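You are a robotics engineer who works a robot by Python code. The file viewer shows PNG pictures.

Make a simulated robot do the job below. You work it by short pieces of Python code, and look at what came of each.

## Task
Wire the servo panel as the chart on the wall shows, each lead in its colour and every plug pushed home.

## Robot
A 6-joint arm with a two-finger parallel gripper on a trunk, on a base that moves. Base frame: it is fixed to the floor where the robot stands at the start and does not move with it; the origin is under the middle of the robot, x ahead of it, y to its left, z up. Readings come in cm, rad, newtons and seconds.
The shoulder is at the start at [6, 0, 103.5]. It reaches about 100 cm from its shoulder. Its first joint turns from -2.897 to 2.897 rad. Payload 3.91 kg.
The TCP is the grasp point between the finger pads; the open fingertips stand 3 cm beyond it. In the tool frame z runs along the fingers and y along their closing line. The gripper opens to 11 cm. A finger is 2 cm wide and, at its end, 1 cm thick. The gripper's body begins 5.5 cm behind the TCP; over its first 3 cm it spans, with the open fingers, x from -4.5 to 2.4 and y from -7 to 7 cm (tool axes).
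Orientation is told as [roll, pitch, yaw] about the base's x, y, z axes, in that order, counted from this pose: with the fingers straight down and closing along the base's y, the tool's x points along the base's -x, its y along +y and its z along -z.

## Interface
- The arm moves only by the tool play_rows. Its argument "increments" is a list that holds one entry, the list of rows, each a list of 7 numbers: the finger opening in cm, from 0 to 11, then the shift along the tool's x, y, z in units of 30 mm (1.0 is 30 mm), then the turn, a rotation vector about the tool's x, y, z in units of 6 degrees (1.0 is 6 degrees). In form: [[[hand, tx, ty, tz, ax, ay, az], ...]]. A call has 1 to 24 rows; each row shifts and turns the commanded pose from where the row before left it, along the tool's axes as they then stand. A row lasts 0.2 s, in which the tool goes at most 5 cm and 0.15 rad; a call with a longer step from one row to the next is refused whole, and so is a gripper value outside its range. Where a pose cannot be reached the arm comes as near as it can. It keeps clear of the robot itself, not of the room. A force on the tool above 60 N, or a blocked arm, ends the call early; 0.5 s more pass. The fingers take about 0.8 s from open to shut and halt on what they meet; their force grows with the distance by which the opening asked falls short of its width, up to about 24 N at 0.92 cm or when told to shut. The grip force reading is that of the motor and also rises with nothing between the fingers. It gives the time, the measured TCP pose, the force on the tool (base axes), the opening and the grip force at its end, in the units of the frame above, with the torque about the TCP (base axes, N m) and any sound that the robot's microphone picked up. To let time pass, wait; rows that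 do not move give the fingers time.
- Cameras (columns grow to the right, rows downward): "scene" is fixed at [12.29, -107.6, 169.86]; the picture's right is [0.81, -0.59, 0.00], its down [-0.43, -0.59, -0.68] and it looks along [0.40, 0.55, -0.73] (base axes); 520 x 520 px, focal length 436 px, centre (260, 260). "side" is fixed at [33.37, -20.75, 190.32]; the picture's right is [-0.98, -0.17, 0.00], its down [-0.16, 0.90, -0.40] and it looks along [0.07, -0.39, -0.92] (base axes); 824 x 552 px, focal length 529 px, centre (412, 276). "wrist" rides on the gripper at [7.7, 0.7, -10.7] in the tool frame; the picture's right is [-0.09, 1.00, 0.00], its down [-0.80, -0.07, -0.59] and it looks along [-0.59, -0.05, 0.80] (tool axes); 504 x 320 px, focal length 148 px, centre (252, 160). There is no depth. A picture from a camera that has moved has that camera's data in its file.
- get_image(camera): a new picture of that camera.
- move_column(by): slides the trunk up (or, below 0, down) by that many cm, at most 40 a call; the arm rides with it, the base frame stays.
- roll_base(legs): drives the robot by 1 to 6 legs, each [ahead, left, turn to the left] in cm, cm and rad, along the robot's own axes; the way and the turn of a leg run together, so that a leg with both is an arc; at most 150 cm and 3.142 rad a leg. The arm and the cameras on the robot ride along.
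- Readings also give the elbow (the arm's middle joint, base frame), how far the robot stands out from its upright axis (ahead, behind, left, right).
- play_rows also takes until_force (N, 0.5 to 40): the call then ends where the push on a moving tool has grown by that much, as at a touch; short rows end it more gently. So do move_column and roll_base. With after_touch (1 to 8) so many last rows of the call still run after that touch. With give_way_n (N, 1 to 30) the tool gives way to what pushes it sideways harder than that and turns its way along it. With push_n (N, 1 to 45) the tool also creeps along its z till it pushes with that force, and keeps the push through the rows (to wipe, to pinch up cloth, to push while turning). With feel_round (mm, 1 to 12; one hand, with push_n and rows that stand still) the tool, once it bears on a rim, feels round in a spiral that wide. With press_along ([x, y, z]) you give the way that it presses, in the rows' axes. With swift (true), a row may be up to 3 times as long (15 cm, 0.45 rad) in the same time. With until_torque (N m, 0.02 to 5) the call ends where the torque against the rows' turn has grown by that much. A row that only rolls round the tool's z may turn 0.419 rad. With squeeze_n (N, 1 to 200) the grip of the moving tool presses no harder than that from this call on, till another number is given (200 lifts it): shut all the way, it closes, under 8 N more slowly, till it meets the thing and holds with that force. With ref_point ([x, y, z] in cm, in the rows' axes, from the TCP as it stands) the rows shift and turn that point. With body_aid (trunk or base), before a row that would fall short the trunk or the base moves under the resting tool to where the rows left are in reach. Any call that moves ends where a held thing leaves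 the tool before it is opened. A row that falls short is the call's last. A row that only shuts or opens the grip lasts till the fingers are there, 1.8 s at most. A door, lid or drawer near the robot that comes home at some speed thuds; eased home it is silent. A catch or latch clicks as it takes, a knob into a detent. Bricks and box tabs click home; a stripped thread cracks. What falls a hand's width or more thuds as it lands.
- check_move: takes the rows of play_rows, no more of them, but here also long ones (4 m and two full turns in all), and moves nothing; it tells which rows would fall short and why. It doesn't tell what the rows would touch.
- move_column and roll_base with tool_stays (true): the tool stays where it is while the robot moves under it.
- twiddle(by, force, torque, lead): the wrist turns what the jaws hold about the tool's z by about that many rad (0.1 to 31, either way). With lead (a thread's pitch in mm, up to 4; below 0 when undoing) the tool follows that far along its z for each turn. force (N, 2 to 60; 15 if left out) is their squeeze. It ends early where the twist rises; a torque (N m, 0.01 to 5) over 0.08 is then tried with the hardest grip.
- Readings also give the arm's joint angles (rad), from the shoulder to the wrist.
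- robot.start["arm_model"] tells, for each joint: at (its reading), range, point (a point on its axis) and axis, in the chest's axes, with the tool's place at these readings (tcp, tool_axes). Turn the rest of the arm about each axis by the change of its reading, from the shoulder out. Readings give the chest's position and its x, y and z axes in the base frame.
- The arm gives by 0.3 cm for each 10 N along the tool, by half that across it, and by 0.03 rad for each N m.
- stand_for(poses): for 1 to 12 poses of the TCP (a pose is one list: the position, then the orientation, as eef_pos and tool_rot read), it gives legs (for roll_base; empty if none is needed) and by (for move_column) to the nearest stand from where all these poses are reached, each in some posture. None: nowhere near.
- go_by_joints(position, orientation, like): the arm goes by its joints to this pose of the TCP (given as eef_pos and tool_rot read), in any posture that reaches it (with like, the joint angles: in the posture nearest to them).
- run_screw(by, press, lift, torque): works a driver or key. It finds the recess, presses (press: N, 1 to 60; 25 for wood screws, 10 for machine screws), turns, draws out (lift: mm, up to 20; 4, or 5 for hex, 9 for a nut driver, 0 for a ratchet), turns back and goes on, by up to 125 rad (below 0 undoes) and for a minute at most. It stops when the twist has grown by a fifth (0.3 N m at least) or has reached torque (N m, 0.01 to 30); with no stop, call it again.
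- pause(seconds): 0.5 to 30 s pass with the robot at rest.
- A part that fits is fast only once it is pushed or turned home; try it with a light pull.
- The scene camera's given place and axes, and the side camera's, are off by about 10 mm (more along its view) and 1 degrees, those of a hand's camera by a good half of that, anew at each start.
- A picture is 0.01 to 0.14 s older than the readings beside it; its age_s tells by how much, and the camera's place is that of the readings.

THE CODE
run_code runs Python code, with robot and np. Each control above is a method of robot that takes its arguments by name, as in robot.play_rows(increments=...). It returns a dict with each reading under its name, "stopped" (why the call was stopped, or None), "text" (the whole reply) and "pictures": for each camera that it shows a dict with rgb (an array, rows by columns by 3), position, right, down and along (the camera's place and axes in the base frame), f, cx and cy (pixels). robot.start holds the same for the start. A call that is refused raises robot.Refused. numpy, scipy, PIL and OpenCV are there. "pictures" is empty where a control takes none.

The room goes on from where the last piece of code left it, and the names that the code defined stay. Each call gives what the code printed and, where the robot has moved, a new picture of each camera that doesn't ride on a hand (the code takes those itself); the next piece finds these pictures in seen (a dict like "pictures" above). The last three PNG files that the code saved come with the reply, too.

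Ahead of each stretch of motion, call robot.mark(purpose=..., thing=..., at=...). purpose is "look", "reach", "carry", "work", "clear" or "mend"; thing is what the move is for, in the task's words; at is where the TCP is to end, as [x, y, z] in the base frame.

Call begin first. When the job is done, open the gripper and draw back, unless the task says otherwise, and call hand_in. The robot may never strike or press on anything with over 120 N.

Request:
begin()

```text
The code runs in /workdir/runs/start0.
clock: 0.0
eef_pos: [50.36, -10.79, 113.05]
tool_rot: [0.001, 0.001, 0.0]
ft_force: [0.4, 1.1, 0.4]
ft_torque: [0.04, -0.01, 0.01]
gripper_width: 11.0
gripper_force: 0.0
joint angles: [0.096, 0.367, 0.0, 1.4, 0.0, 1.377, -0.096]
elbow: [16.88, -1.58, 145.58]
trunk travel left (down, up): [-45.0, 9.0]
robot x, y, heading: [-0.11, -0.49, 0.0]
stands out: [54.8, 28.0, 28.0, 28.0]
chest position: [0.08, -0.04, 103.43]
chest axes: [[1.0, 0.0, -0.0008], [0.0, 1.0, 0.0002], [0.0008, -0.0002, 1.0]]
at 0 s; pictures: scene, side
```

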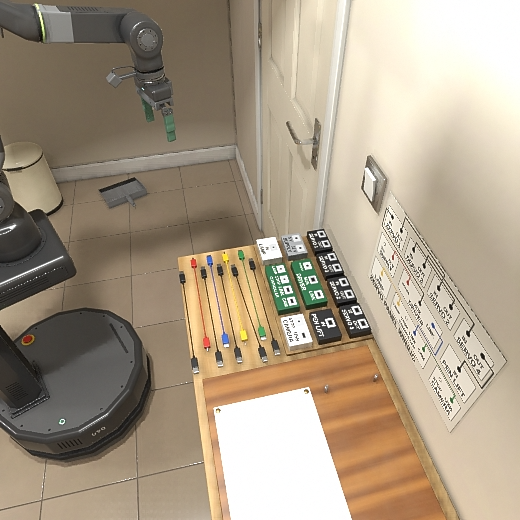

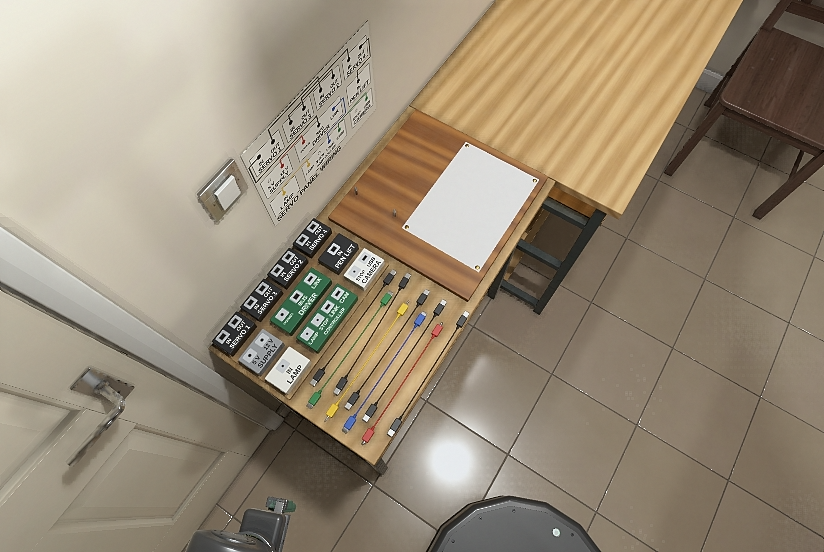

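```python
from PIL import Image
import numpy as np
print(robot.start.keys())
print(robot.start['arm_model'])
for k,v in robot.start['pictures'].items():
    print(k, {a:(b if a!='rgb' else b.shape) for a,b in v.items()})
w=robot.get_image(camera='wrist')
print(w.keys(), w['text'])
wp=w['pictures']['wrist']
print({a:(b if a!='rgb' else b.shape) for a,b in wp.items()})
def crop(p,box,s,name):
    im=Image.fromarray(p['rgb'] if isinstance(p,dict) else p).crop(box)
    im=im.resize((int(im.width*s),int(im.height*s)),Image.LANCZOS); im.save(name); return im
S=robot.start['pictures']
crop(S['scene'],(360,180,520,440),5,'a.png')
crop(S['side'],(230,10,390,235),5,'b.png')
crop(wp,(0,0,504,320),2.5,'c.png')
```

```text
dict_keys(['stopped', 'text', 'clock', 'eef_pos', 'tool_rot', 'ft_force', 'ft_torque', 'gripper_width', 'gripper_force', 'joint angles', 'elbow', 'trunk travel left (down, up)', 'robot x, y, heading', 'stands out', 'chest position', 'chest axes', 'pictures', 'arm_model'])
{'at': [0.09652, 0.36565, 0.0, 1.39923, 0.0, 1.37672, -0.09652], 'range': [[-2.86234, 2.86234], [-1.46608, 2.05949], [0.0, 0.0], [0.03491, 2.6529], [-2.86234, 2.86234], [-2.00713, 2.00713], [-3.00197, 3.00197]], 'point': [[5.93, 0.02, -17.98], [5.92, 0.02, 0.02], [10.5, -0.42, 12.07], [16.54, -1.0, 41.97], [26.84, -1.99, 34.85], [50.12, -10.79, 30.15], [50.13, -10.79, 23.15]], 'axis': [[0.0008, -0.0002, -1.0], [0.0963, 0.9954, -0.0002], [0.0, 0.0, 0.0], [0.0963, 0.9954, -0.0002], [0.9768, -0.0945, -0.1921], [0.0963, 0.9954, -0.0002], [0.0008, -0.0003, -1.0]], 'slides': [False, False, False, False, False, False, False], 'tcp': [50.14, -10.79, 9.65], 'tool_axes': [[-1.0, 0.0, -0.0008], [0.0, 1.0, -0.0003], [0.0008, -0.0003, -1.0]]}
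scene {'position': array([  12.29, -107.6 ,  169.86]), 'right': array([ 0.8071, -0.5904,  0.    ]), 'down': array([-0.4336, -0.5928, -0.6787]), 'along': array([ 0.4007,  0.5478, -0.7345]), 'f': 435.7, 'cx': 260.0, 'cy': 260.0, 'age_s': 0.035, 'rgb': (520, 520, 3)}
wrist {'position': array([ 42.5 , -10.09, 123.79]), 'right': array([8.710e-02, 9.962e-01, 3.000e-04]), 'down': array([ 0.8019, -0.0703,  0.5933]), 'along': array([ 0.5911, -0.0515, -0.805 ]), 'f': 147.7, 'cx': 252.0, 'cy': 160.0, 'age_s': 0.022, 'rgb': (320, 504, 3)}
side {'position': array([ 33.37, -20.75, 190.32]), 'right': array([-0.9848, -0.174 ,  0.    ]), 'down': array([-0.1596,  0.9032, -0.3984]), 'along': array([ 0.0693, -0.3923, -0.9172]), 'f': 528.9, 'cx': 412.0, 'cy': 276.0, 'age_s': 0.027, 'rgb': (552, 824, 3)}
dict_keys(['stopped', 'text', 'taken', 'pictures']) taken
{'position': array([ 42.5 , -10.09, 123.79]), 'right': array([8.710e-02, 9.962e-01, 3.000e-04]), 'down': array([ 0.8019, -0.0703,  0.5933]), 'along': array([ 0.5911, -0.0515, -0.805 ]), 'f': 147.7, 'cx': 252.0, 'cy': 160.0, 'age_s': 0.022, 'rgb': (320, 504, 3)}
at 0 s; pictures: a.png, b.png, c.png
```

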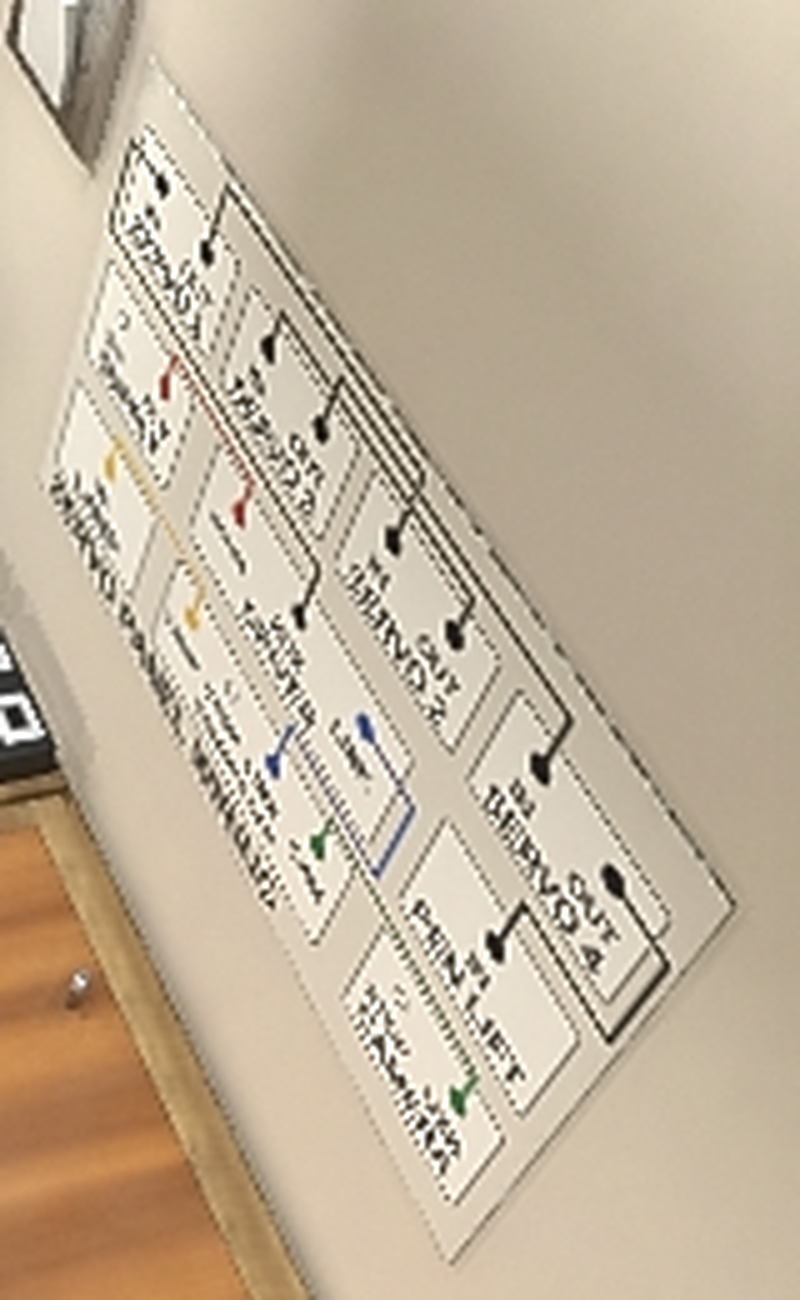

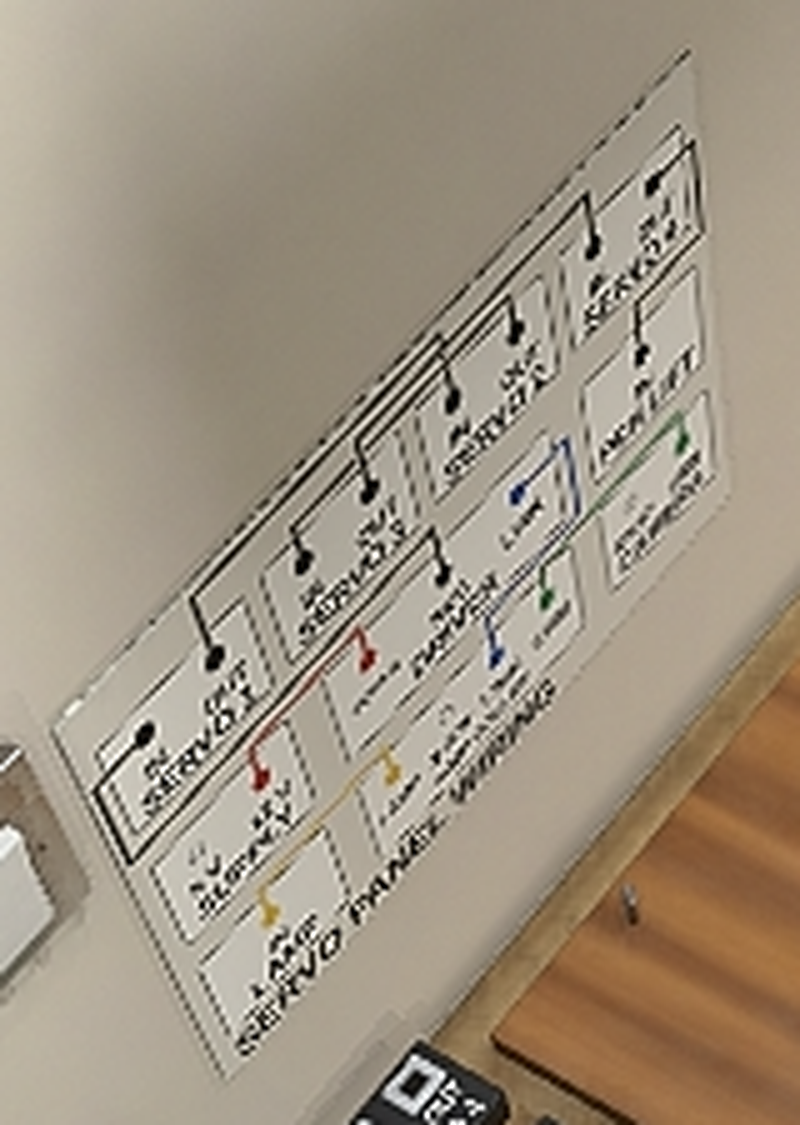

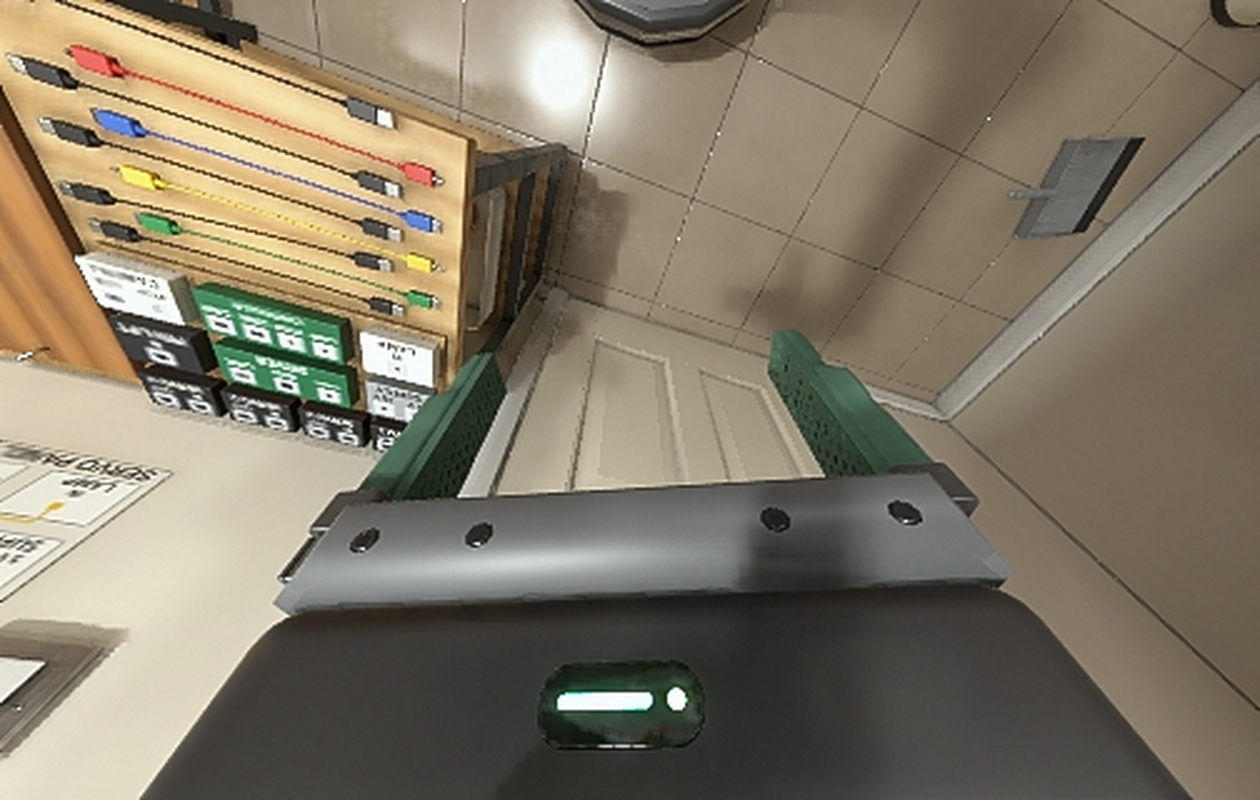

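```python
crop(S['scene'],(170,220,380,385),6,'a.png')
crop(S['side'],(200,205,480,475),4.5,'b.png')
crop(wp,(0,0,200,190),6,'c.png')
```

```text
at 0 s; pictures: a.png, b.png, c.png
```

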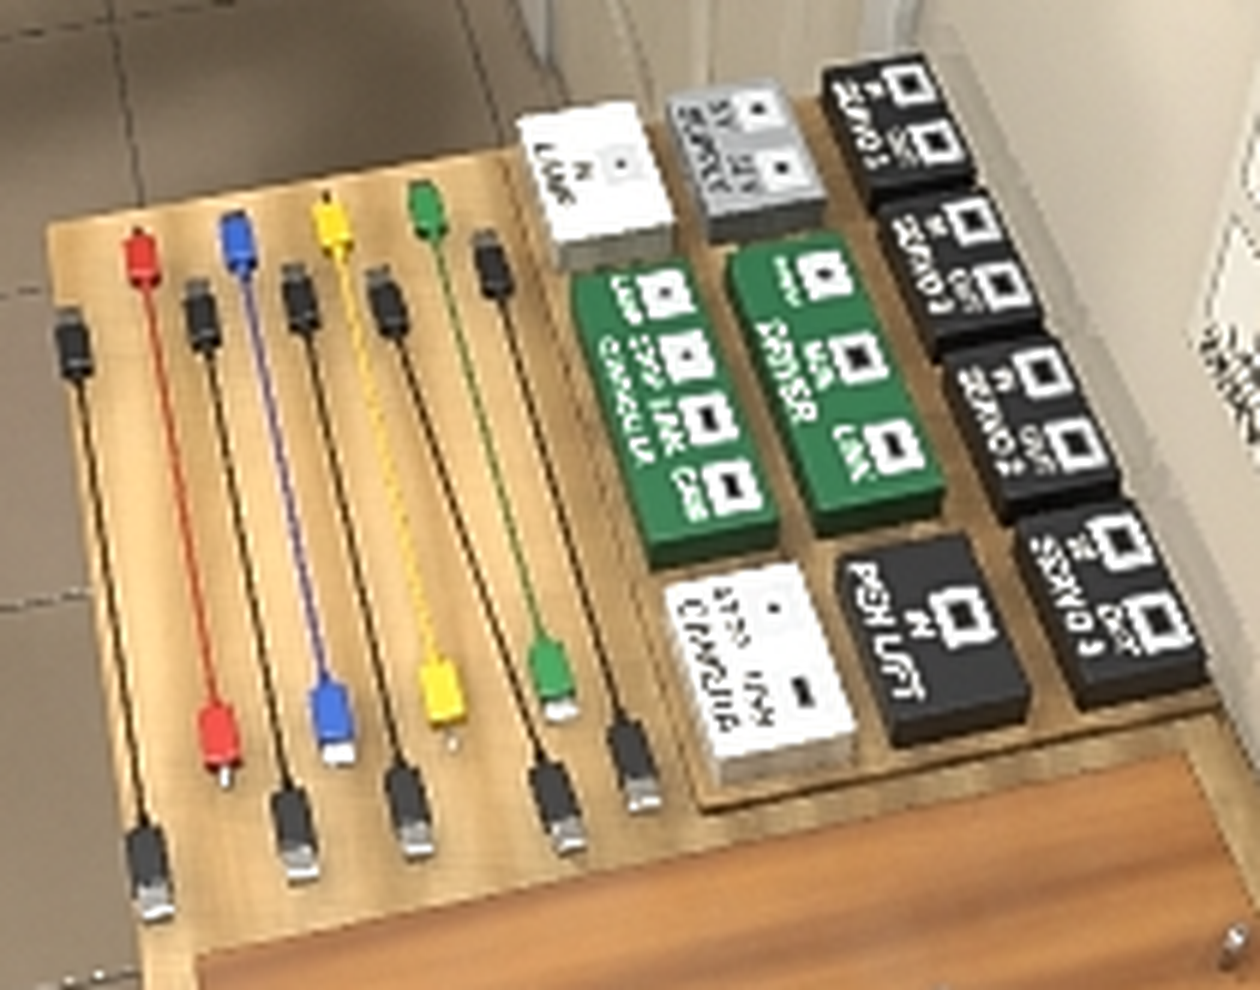

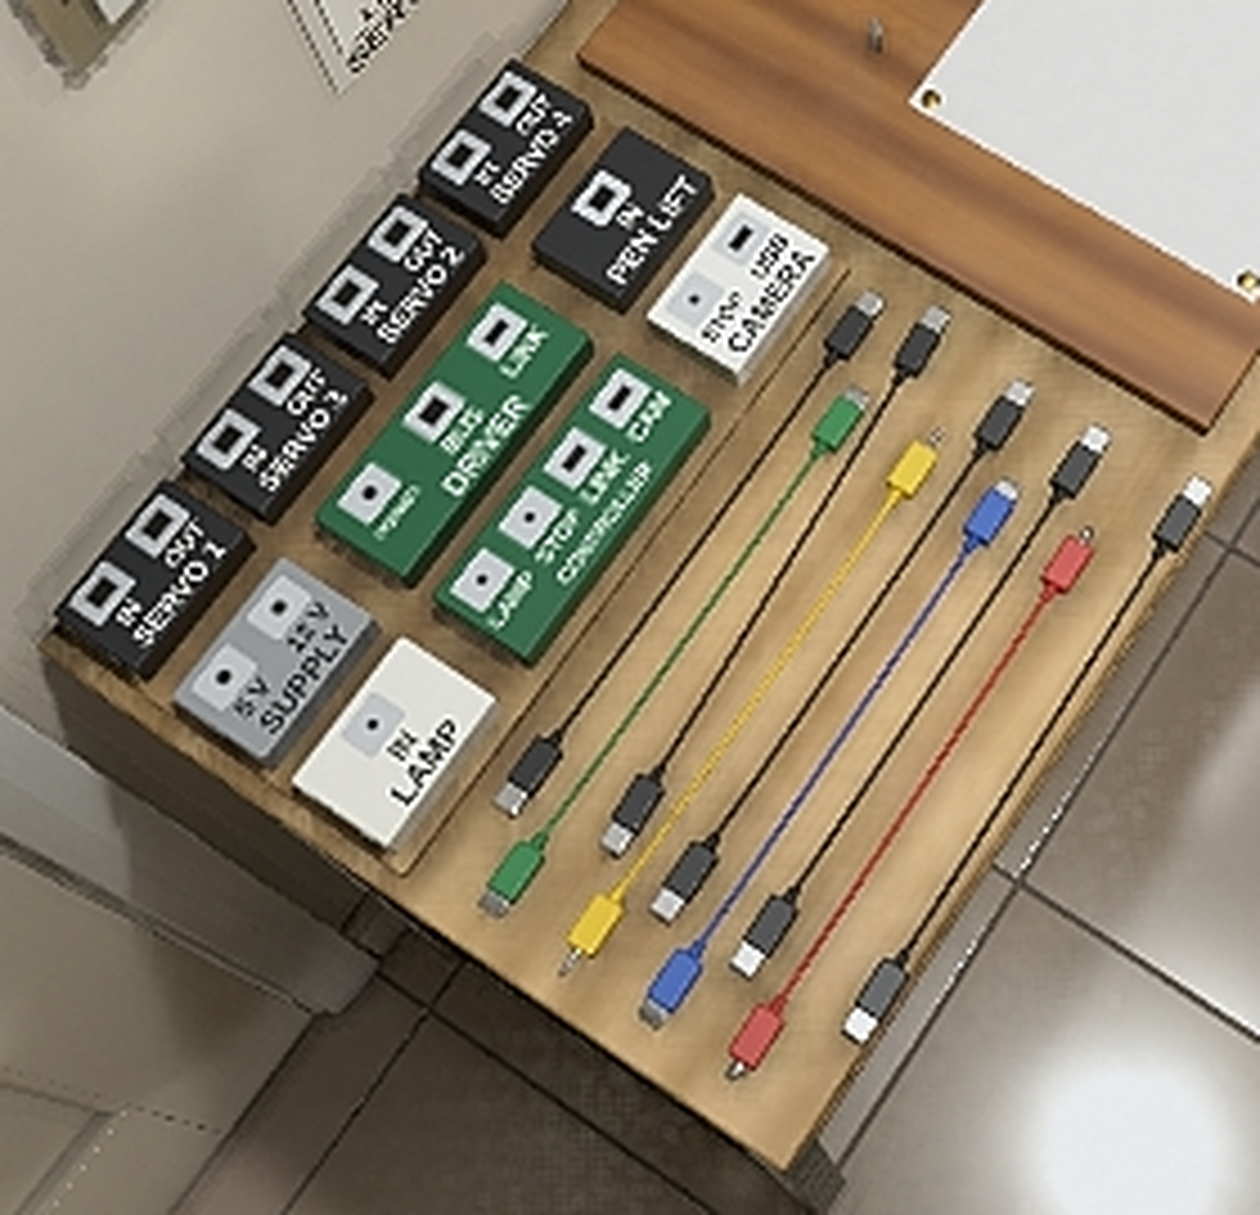

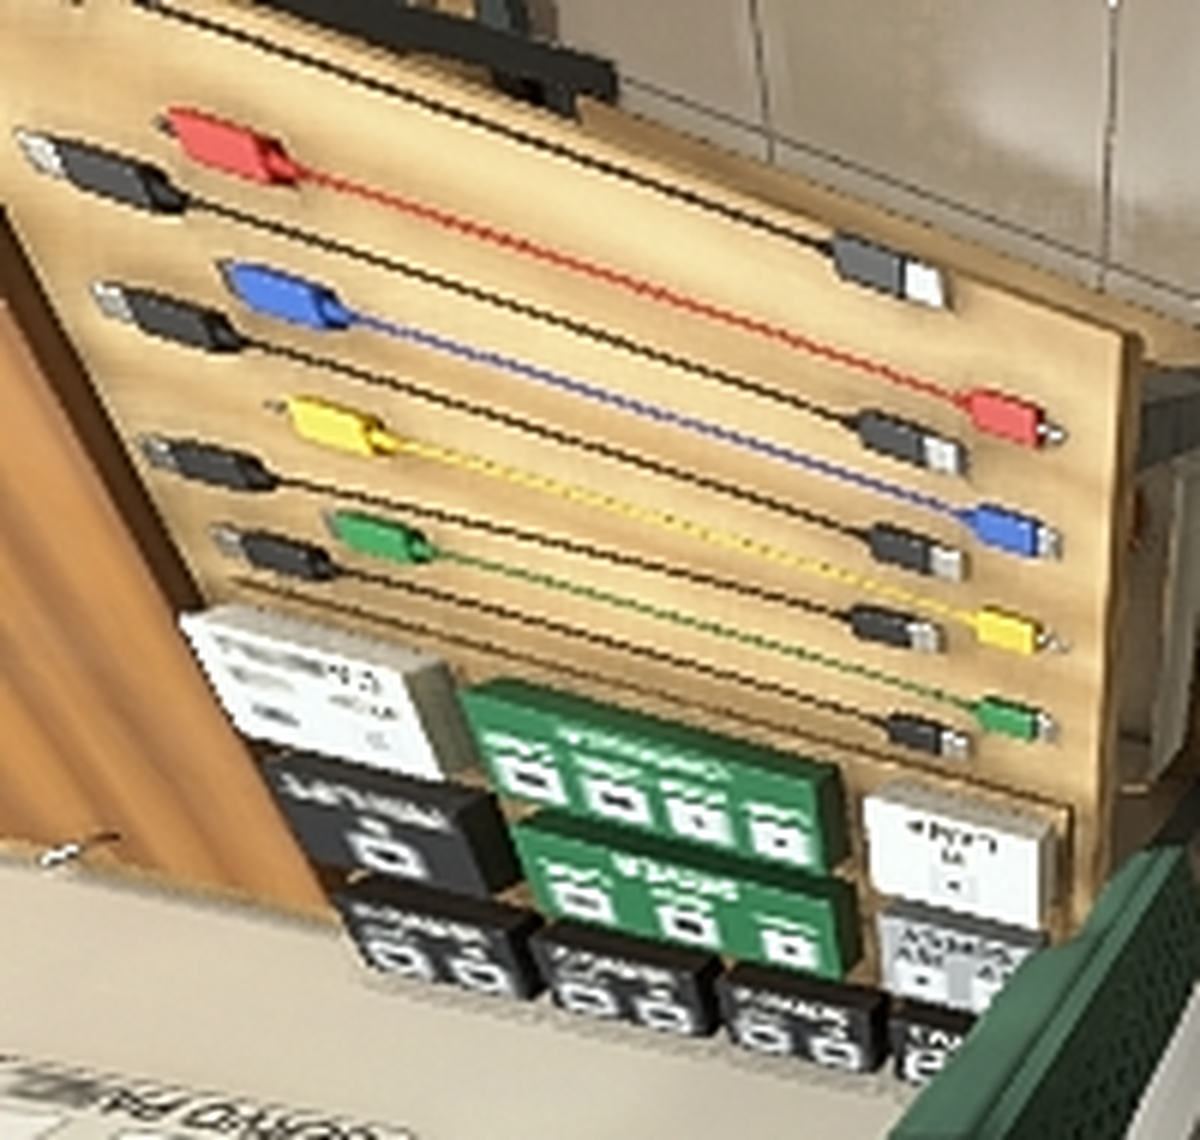

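```python
from scipy.optimize import least_squares
from scipy.spatial.transform import Rotation as Rot
import cv2
np.set_printoptions(precision=2,suppress=True,linewidth=160)
def camR(p): return np.array([p['right'],p['down'],p['along']],float)
def proj(p,X):
    X=np.atleast_2d(X); c=(X-np.array(p['position']))@camR(p).T
    return np.stack([p['cx']+p['f']*c[:,0]/c[:,2],p['cy']+p['f']*c[:,1]/c[:,2]],1)
def ray(p,uv):
    d=np.array([(uv[0]-p['cx'])/p['f'],(uv[1]-p['cy'])/p['f'],1.0])@camR(p); return d/np.linalg.norm(d)
def onz(p,uv,z):
    d=ray(p,uv); o=np.array(p['position']); return o+d*(z-o[2])/d[2]
def tri(obs):
    A=np.zeros((3,3));b=np.zeros(3)
    for p,uv in obs:
        d=ray(p,uv);M=np.eye(3)-np.outer(d,d);A+=M;b+=M@np.array(p['position'])
    return np.linalg.solve(A,b)
raw={
'lamp_in':[(621,163),(372,724),(953,885)],
'sup_5':[(758,108),(223,677),None],
'sup_12':[(782,167),(279,607),(922,979)],
's1_in':[(908,85),(101,593),None],
's1_out':[(933,143),(157,524),None],
's3_in':[(972,220),(226,443),(833,1052)],
's3_out':[(1001,287),(279,376),(765,1035)],
's2_in':[(1043,372),(344,296),(664,1014)],
's2_out':[(1075,444),(396,233),(589,996)],
's4_in':[(1123,541),(459,157),(479,974)],
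's4_out':[(1158,620),(509,97),(398,956)],
'drv_pow':[(825,274),(370,492),(790,948)],
'drv_bus':[(859,358),(434,412),(688,922)],
'drv_link':[(895,447),(497,333),(579,897)],
'ctl_lamp':[(666,292),(482,580),(780,841)],
'ctl_stop':[(687,355),(529,517),(699,820)],
'ctl_link':[(710,420),(574,458),(617,799)],
'ctl_cam':[(733,488),(619,398),(532,777)],
'pen_in':[(964,616),(602,198),(386,853)],
'cam_stop':[(773,608),(694,300),(377,740)],
'cam_usb':[(802,691),(741,238),(275,714)],
'k1a':[(73,345),(878,988),(868,265)],'k1b':[(147,857),(1177,524),None],
'ra':[(142,259),(756,1038),(1008,415)],'rb':[(219,735),(1066,563),(225,143)],
'k2a':[(201,318),(766,928),(892,438)],'k2b':[(294,817),(1078,470),(105,173)],
'ba':[(238,244),(673,982),(1008,530)],'bb':[(331,712),(990,515),(277,293)],
'k3a':[(300,301),(688,872),(900,548)],'k3b':[(409,795),(1000,424),(175,315)],
'ya':[(333,223),(595,925),(1008,629)],'yb':[(442,689),(913,467),(332,423)],
'k4a':[(388,303),(637,805),(882,623)],'k4b':[(555,792),(919,350),(215,463)],
'ga':[(427,211),(517,872),(1008,717)],'gb':[(551,669),(838,426),(375,535)],
'k5a':[(492,270),(532,768),(915,733)],'k5b':[(633,750),(850,333),(280,552)],
'tcorner':[(47,224),(785,1168),(1120,333)],
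'pcorner':[(700,806),(849,268),(232,578)],
}
cams0=[S['scene'],S['side'],wp]
org=[((170,220),6),((200,205),4.5),((0,0),6)]
obs0={k:[None if q is None else (org[i][0][0]+q[0]/org[i][1],org[i][0][1]+q[1]/org[i][1]) for i,q in enumerate(v)] for k,v in raw.items()}
def pert(p,d):
    q=dict(p); R=camR(p)@Rot.from_rotvec(d[3:]).as_matrix().T
    q['right'],q['down'],q['along']=R; q['position']=np.array(p['position'])+d[:3]; return q
names=list(obs0)
X0=np.array([tri([(cams0[i],u) for i,u in enumerate(obs0[k]) if u]) for k in names])
def res(x):
    cs=[pert(cams0[i],x[6*i:6*i+6]) for i in range(3)]; X=x[18:].reshape(-1,3); r=[]
    for j,k in enumerate(names):
        for i,u in enumerate(obs0[k]):
            if u: r+=list((proj(cs[i],X[j])[0]-u)/0.4)
    for i,s in enumerate([1,1,.55]):
        r+=list(x[6*i:6*i+3]/(0.8*s))+list(x[6*i+3:6*i+6]/(0.012*s))
    so=X[:21,2]; r+=list((so-so.mean())/0.1); pl=X[21:39,2]; r+=list((pl-pl.mean())/0.1)
    return np.array(r)
o=least_squares(res,np.r_[np.zeros(18),X0.ravel()])
print(o.x[:18].reshape(3,6)*[1,1,1,57.3,57.3,57.3],np.sqrt(np.mean(o.fun**2)))
P0={k:o.x[18:].reshape(-1,3)[j] for j,k in enumerate(names)}
camsA=[pert(cams0[i],o.x[6*i:6*i+6]) for i in range(3)]
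for k in names: print(k,P0[k])
```

```text
[[-0.27  0.4  -0.27  0.32  0.09  0.31]
 [-0.35  0.28  0.58  0.27 -0.17 -0.04]
 [ 0.19 -0.21 -0.1  -0.15  0.35  0.1 ]] 0.46397151958000915
lamp_in [ 63.88 -41.16  84.56]
sup_5 [ 71.17 -42.09  84.58]
sup_12 [ 69.61 -45.72  84.56]
s1_in [ 77.92 -44.97  84.55]
s1_out [ 76.32 -48.62  84.57]
s3_in [ 74.36 -53.22  84.59]
s3_out [ 72.85 -56.89  84.5 ]
s2_in [ 70.87 -61.56  84.55]
s2_out [ 69.3  -65.2   84.51]
s4_in [ 67.28 -69.94  84.57]
s4_out [ 65.7  -73.55  84.56]
drv_pow [ 66.98 -51.88  84.54]
drv_bus [ 65.03 -56.38  84.52]
drv_link [ 63.05 -60.94  84.55]
ctl_lamp [ 60.68 -48.62  84.56]
ctl_stop [ 59.25 -51.98  84.54]
ctl_link [ 57.87 -55.26  84.5 ]
ctl_cam [ 56.45 -58.6   84.48]
pen_in [ 59.72 -68.89  84.53]
cam_stop [ 54.   -64.22  84.55]
cam_usb [ 52.45 -67.86  84.55]
k1a [ 39.16 -34.02  82.06]
k1b [ 29.07 -57.8   81.96]
ra [ 44.19 -31.    81.92]
rb [ 34.01 -54.88  81.97]
k2a [ 44.58 -35.82  82.03]
k2b [ 34.33 -59.69  82.03]
ba [ 48.29 -32.75  81.92]
bb [ 38.03 -56.65  82.06]
k3a [ 48.61 -37.6   82.02]
k3b [ 38.37 -61.39  81.96]
ya [ 52.31 -34.49  82.01]
yb [ 42.13 -58.35  82.04]
k4a [ 51.62 -40.09  82.02]
k4b [ 43.02 -64.56  81.94]
ga [ 56.34 -36.24  81.95]
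gb [ 46.14 -59.99  82.02]
k5a [ 56.74 -41.02  81.97]
k5b [ 46.49 -64.88  82.  ]
tcorner [ 41.93 -25.9   81.07]
pcorner [ 47.26 -68.31  81.77]
at 0 s; pictures: none, as the robot has not moved
```

```python
th=np.arctan2(*(P0['s1_in']-P0['s4_out'])[[1,0]])-np.pi/2
print(np.degrees(th))
U=np.array([np.cos(th),np.sin(th),0]);V=np.array([-np.sin(th),np.cos(th),0]);Z=np.array([0,0,1.])
B=np.array([U,V,Z])
for k in names: print(k,B@P0[k])
cs=[((152,58),(52,733)),((736,905),(692,48)),((452,1262),(730,505)),((40,478),(228,1080))]
C=[tri([(camsA[0],(360+a[0]/5,180+a[1]/5)),(camsA[1],(230+b[0]/5,10+b[1]/5))]) for a,b in cs]
for c in C: print(B@c)
def rect(p,rgb,O,ex,ey,W,H,s):
    gx,gy=np.meshgrid((np.arange(int(W*s))+.5)/s,(np.arange(int(H*s))+.5)/s)
    X=O+gx[...,None]*ex+gy[...,None]*ey
    uv=proj(p,X.reshape(-1,3)).reshape(gx.shape+(2,)).astype(np.float32)-0.5
    return cv2.remap(rgb,uv[...,0],uv[...,1],cv2.INTER_CUBIC)
uw=np.mean([(B@c)[0] for c in C]); vmax=max((B@c)[1] for c in C); zmax=max(c[2] for c in C)
O=U*uw+V*(vmax+1)+Z*(zmax+1)
for n,i in (('a.png',0),('b.png',1)):
    Image.fromarray(rect(camsA[i],cams0[i]['rgb'],O,-V,-Z,48,36,28)).save(n)
```

```text
-23.14801755151632
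lamp_in [ 74.92 -12.74  84.56]
sup_5 [ 81.99 -10.73  84.58]
sup_12 [ 81.98 -14.67  84.56]
s1_in [ 89.32 -10.72  84.55]
s1_out [ 89.29 -14.7   84.57]
s3_in [ 89.29 -19.71  84.59]
s3_out [ 89.35 -23.67  84.5 ]
s2_in [ 89.37 -28.74  84.55]
s2_out [ 89.35 -32.71  84.51]
s4_in [ 89.36 -37.86  84.57]
s4_out [ 89.32 -41.81  84.56]
drv_pow [ 81.98 -21.38  84.54]
drv_bus [ 81.96 -26.28  84.52]
drv_link [ 81.93 -31.25  84.55]
ctl_lamp [ 74.91 -20.85  84.56]
ctl_stop [ 74.92 -24.5   84.54]
ctl_link [ 74.93 -28.07  84.5 ]
ctl_cam [ 74.94 -31.69  84.48]
pen_in [ 81.99 -39.87  84.53]
cam_stop [ 74.9  -37.82  84.55]
cam_usb [ 74.9  -41.78  84.55]
k1a [ 49.38 -15.89  82.06]
k1b [ 49.45 -41.72  81.96]
ra [ 52.82 -11.14  81.92]
rb [ 52.85 -37.09  81.97]
k2a [ 55.07 -15.41  82.03]
k2b [ 55.03 -41.39  82.03]
ba [ 57.27 -11.13  81.92]
bb [ 57.24 -37.14  82.06]
k3a [ 59.48 -15.46  82.02]
k3b [ 59.41 -41.36  81.96]
ya [ 61.66 -11.15  82.01]
yb [ 61.68 -37.09  82.04]
k4a [ 63.23 -16.57  82.02]
k4b [ 64.94 -42.45  81.94]
ga [ 66.05 -11.17  81.95]
gb [ 66.01 -37.02  82.02]
k5a [ 68.3  -15.41  81.97]
k5b [ 68.25 -41.38  82.  ]
tcorner [48.74 -7.33 81.07]
pcorner [ 70.31 -44.24  81.77]
[ 91.85 -34.66 117.48]
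[ 91.78 -72.01 117.64]
[ 92.12 -71.79  92.31]
[ 91.87 -34.76  93.12]
at 0 s; pictures: a.png, b.png
```

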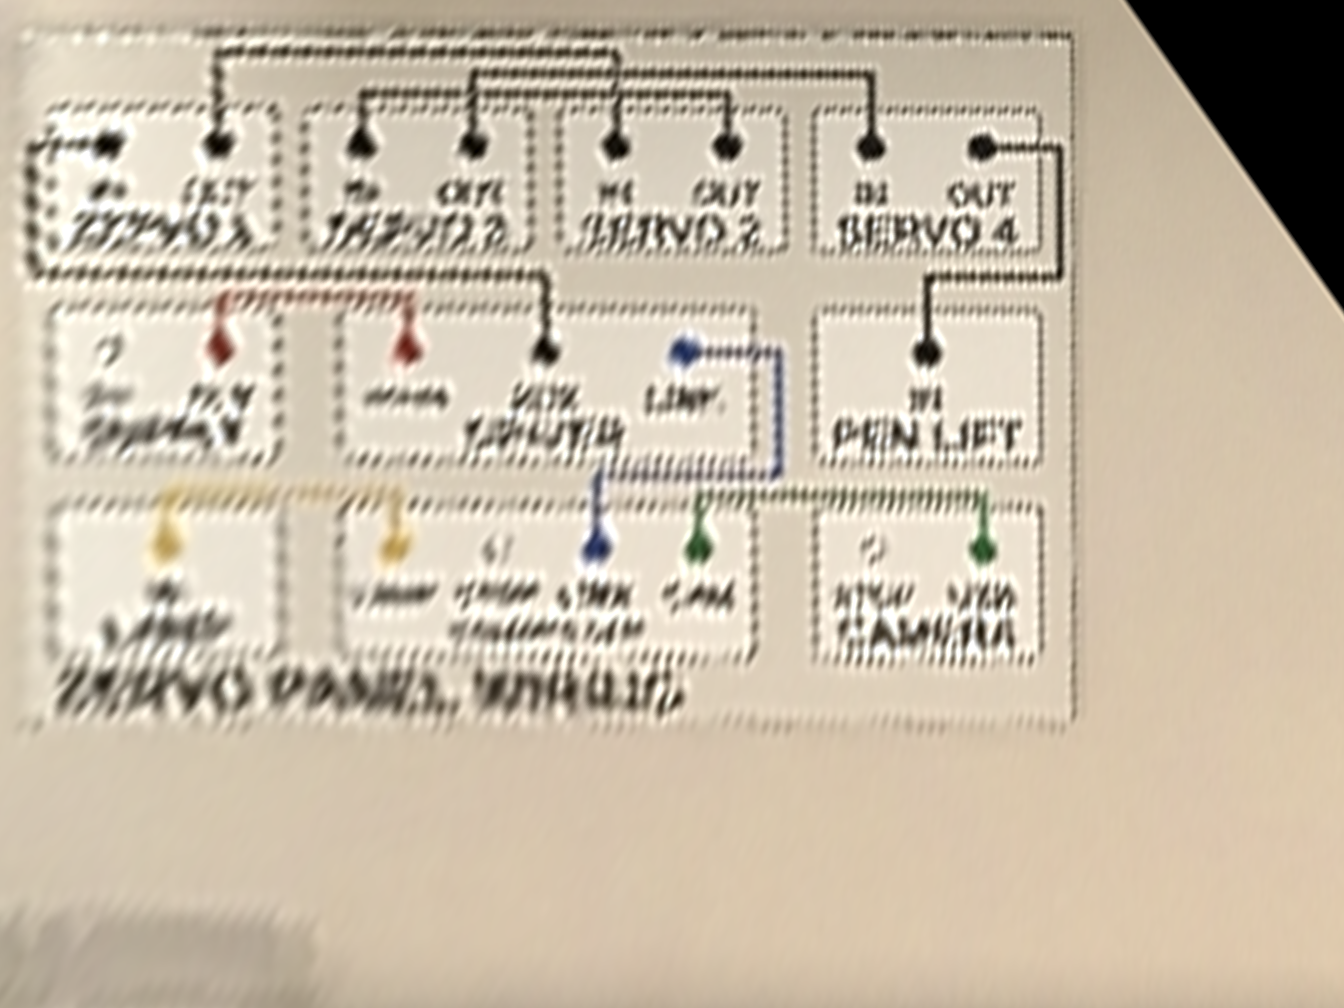

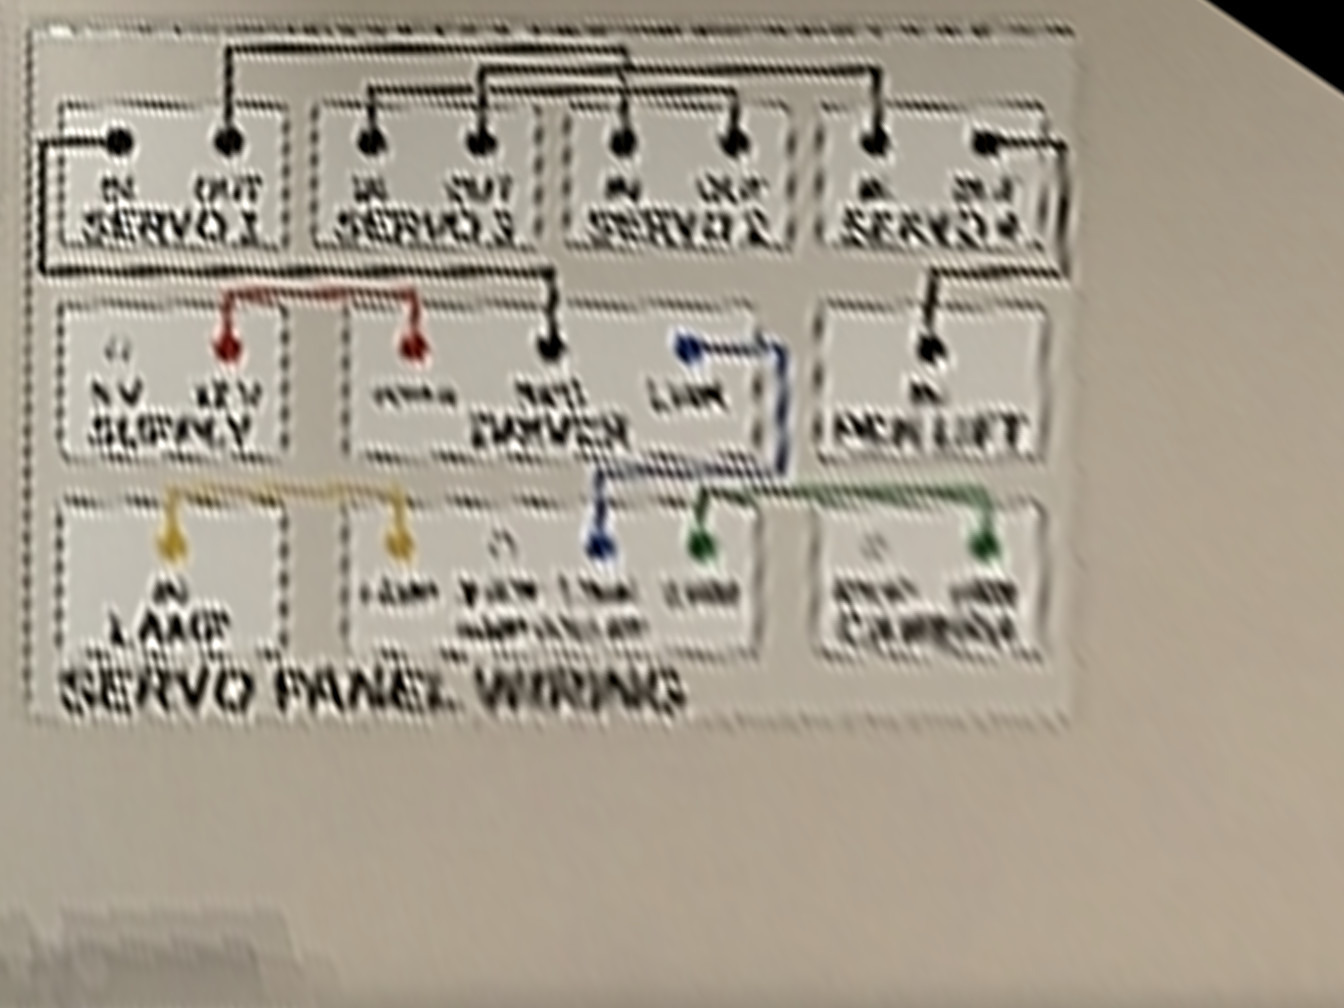

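```python
crop(S['scene'],(85,0,205,150),8,'a.png')
def topview(p,rgb,z,u0=47,u1=93,v0=-5,v1=-49,s=28):
    return rect(p,rgb,U*u1+V*v0+Z*z,-V,-U,v0-v1,u1-u0,s)
Image.fromarray(topview(camsA[1],cams0[1]['rgb'],84.55,68,93,-6,-47,32)).save('b.png')
Image.fromarray(topview(camsA[2],cams0[2]['rgb'],82,47,73,-6,-47,32)).save('c.png')
```

```text
at 0 s; pictures: a.png, b.png, c.png
```

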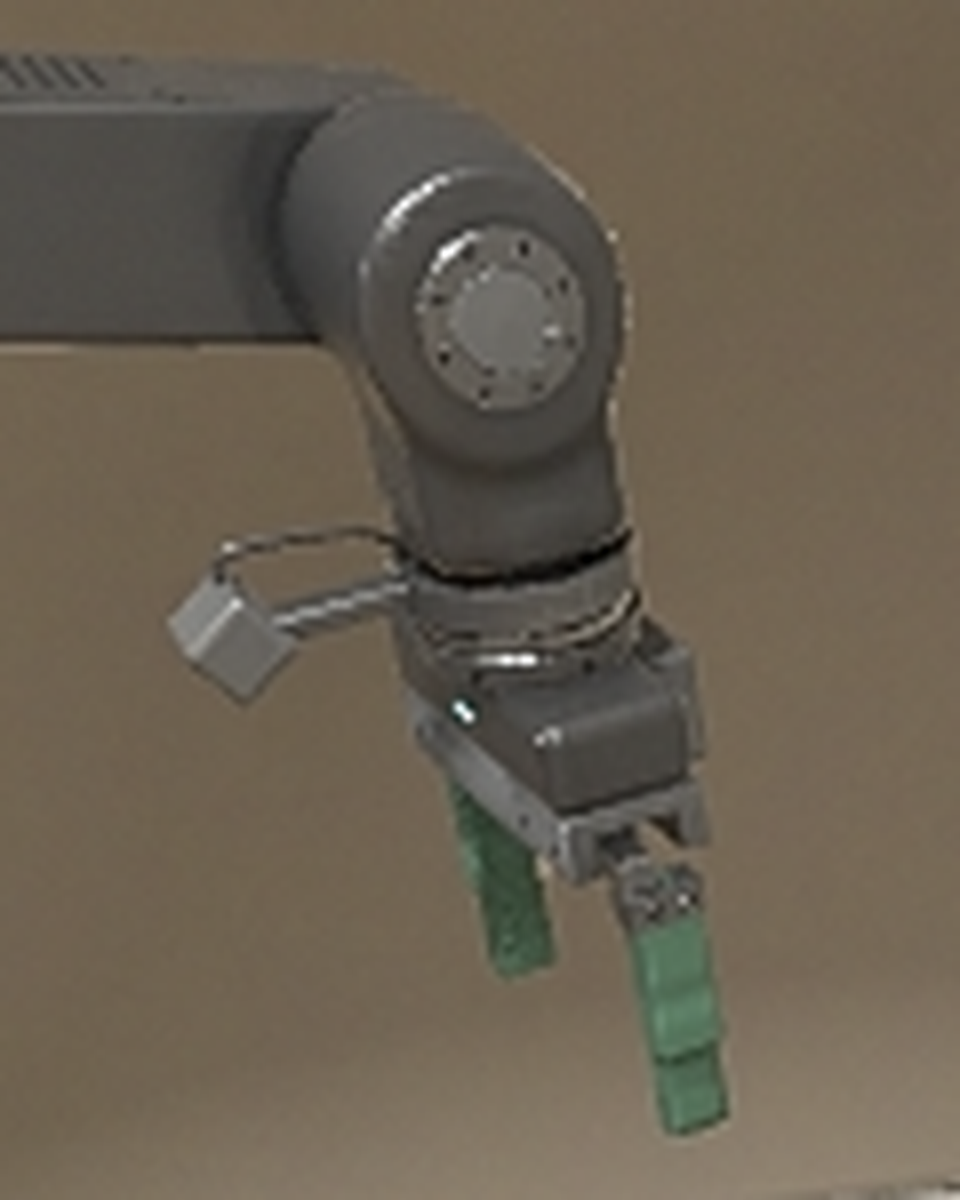

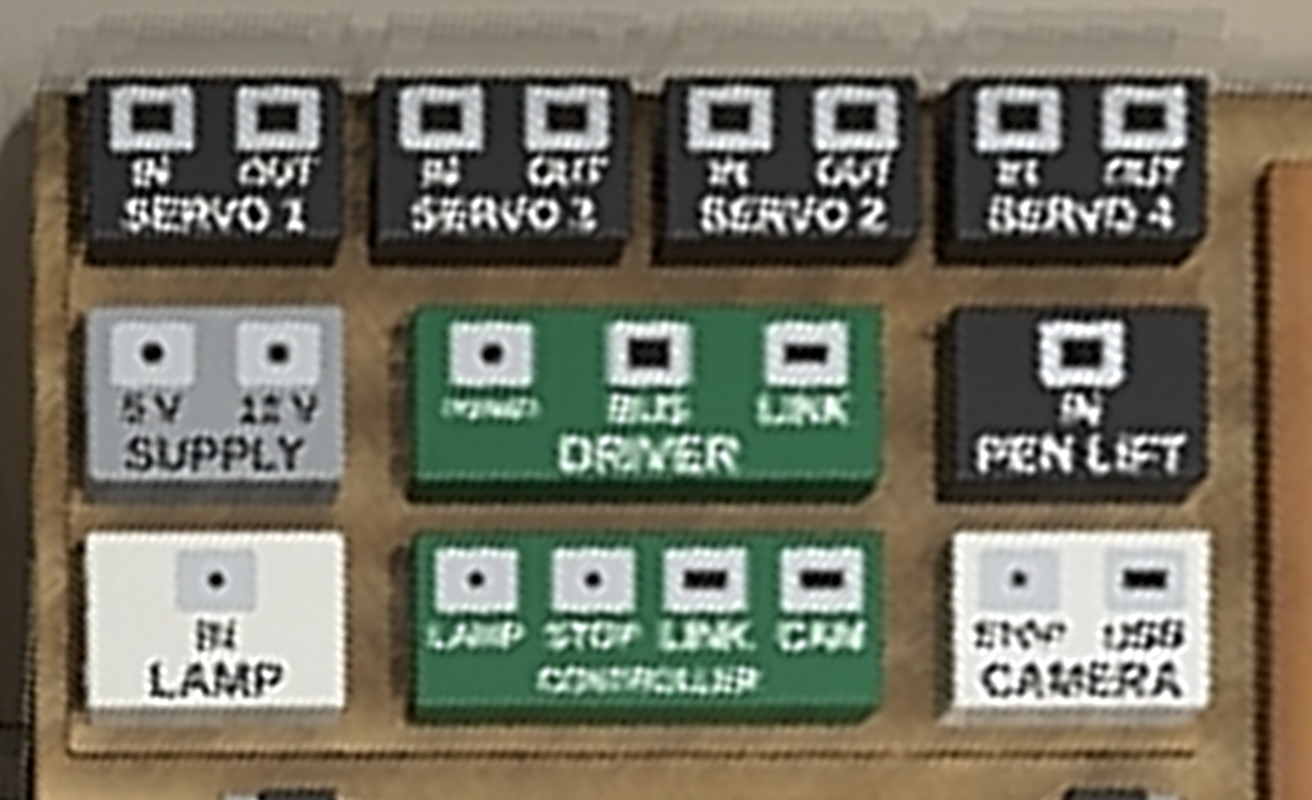

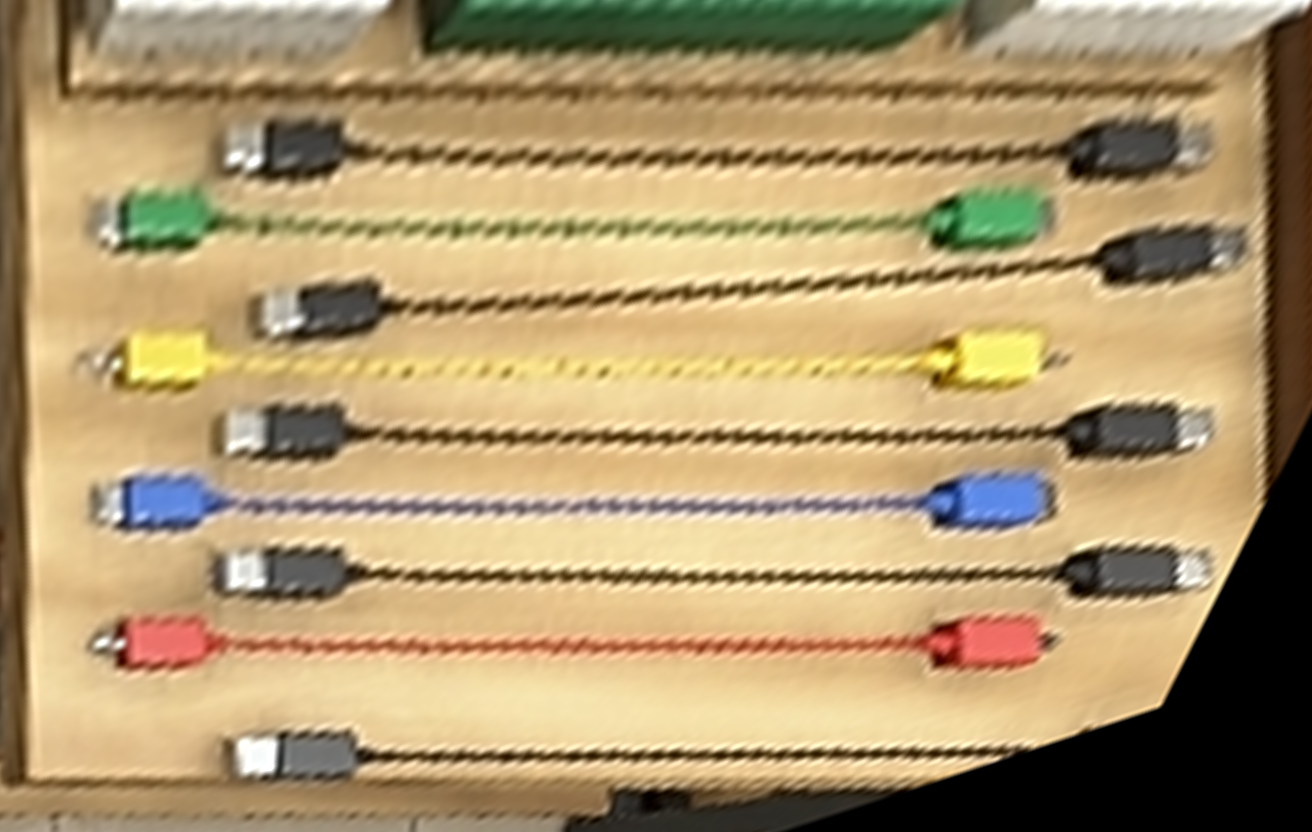

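```python
from PIL import ImageDraw
R0=np.diag([-1.,1,-1])
def rpy2R(r): return Rot.from_euler('xyz',r).as_matrix()@R0
def R2rpy(R): return Rot.from_matrix(R@R0.T).as_euler('xyz')
st=robot.start
Tp=np.array(st['eef_pos']);TR=rpy2R(st['tool_rot'])
def boxedges(x,y,z):
    c=np.array([[a,b,d] for a in x for b in y for d in z]); return [(c[i],c[j]) for i in range(8) for j in range(i) if (c[i]!=c[j]).sum()==1]
def overlay(p,rgb,box,s,edges,name):
    im=Image.fromarray(rgb).crop(box); im=im.resize((int(im.width*s),int(im.height*s)),Image.LANCZOS); d=ImageDraw.Draw(im)
    for a,b,col in edges:
        q=(proj(p,np.linspace(a,b,8))-box[:2])*s; d.line([tuple(t) for t in q],fill=col,width=1)
    im.save(name)
E=[(Tp+TR@a,Tp+TR@b,'red') for a,b in boxedges((-4.5,2.4),(-7,7),(-8.5,-5.5))]
for s_ in (1,-1): E+=[(Tp+TR@a,Tp+TR@b,'yellow') for a,b in boxedges((-1,1),(5.5*s_,6.5*s_),(-3,3))]
E+=[(Tp+TR@a,Tp+TR@b,'cyan') for a,b in boxedges((7.5,7.9),(.5,.9),(-10.9,-10.5))]
overlay(camsA[0],cams0[0]['rgb'],(85,0,205,150),8,E,'a.png')
overlay(camsA[2],cams0[2]['rgb'],(100,110,420,260),4,E[:36],'b.png')
overlay(camsA[1],cams0[1]['rgb'],(170,480,330,552),7,E,'c.png')
AM=st['arm_model'];JI=[0,1,3,4,5,6]
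q0=np.array(AM['at'])[JI];JP=np.array(AM['point'])[JI];JA=np.array(AM['axis'])[JI];JA/=np.linalg.norm(JA,axis=1)[:,None];JR=np.array(AM['range'])[JI]
def fk(q,pts=False):
    R=np.eye(3);t=np.zeros(3);out=[];ax=[]
    for i in range(6):
        out.append(R@JP[i]+t);ax.append(R@JA[i])
        Ri=Rot.from_rotvec(JA[i]*(q[i]-q0[i])).as_matrix(); t=t+R@(JP[i]-Ri@JP[i]); R=R@Ri
    p=R@np.array(AM['tcp'])+t; Rt=R@np.array(AM['tool_axes']).T
    return (p,Rt,np.array(out),np.array(ax)) if pts else (p,Rt)
def ik(p,R,q):
    q=np.array(q,float)
    for it in range(60):
        a,Ra,P,A=fk(q,True); e=np.r_[p-a,20*Rot.from_matrix(R@Ra.T).as_rotvec()]
        if np.linalg.norm(e)<0.01: break
        J=np.r_[np.cross(A,a-P).T,20*A.T]; dq=np.linalg.solve(J.T@J+0.05*np.eye(6),J.T@e); q+=dq*min(1,0.3/np.abs(dq).max())
    return q,np.linalg.norm(e)
print(fk(q0))
```

```text
(array([ 50.14, -10.79,   9.65]), array([[-1.,  0.,  0.],
       [ 0.,  1., -0.],
       [-0., -0., -1.]]))
at 0 s; pictures: a.png, b.png, c.png
```

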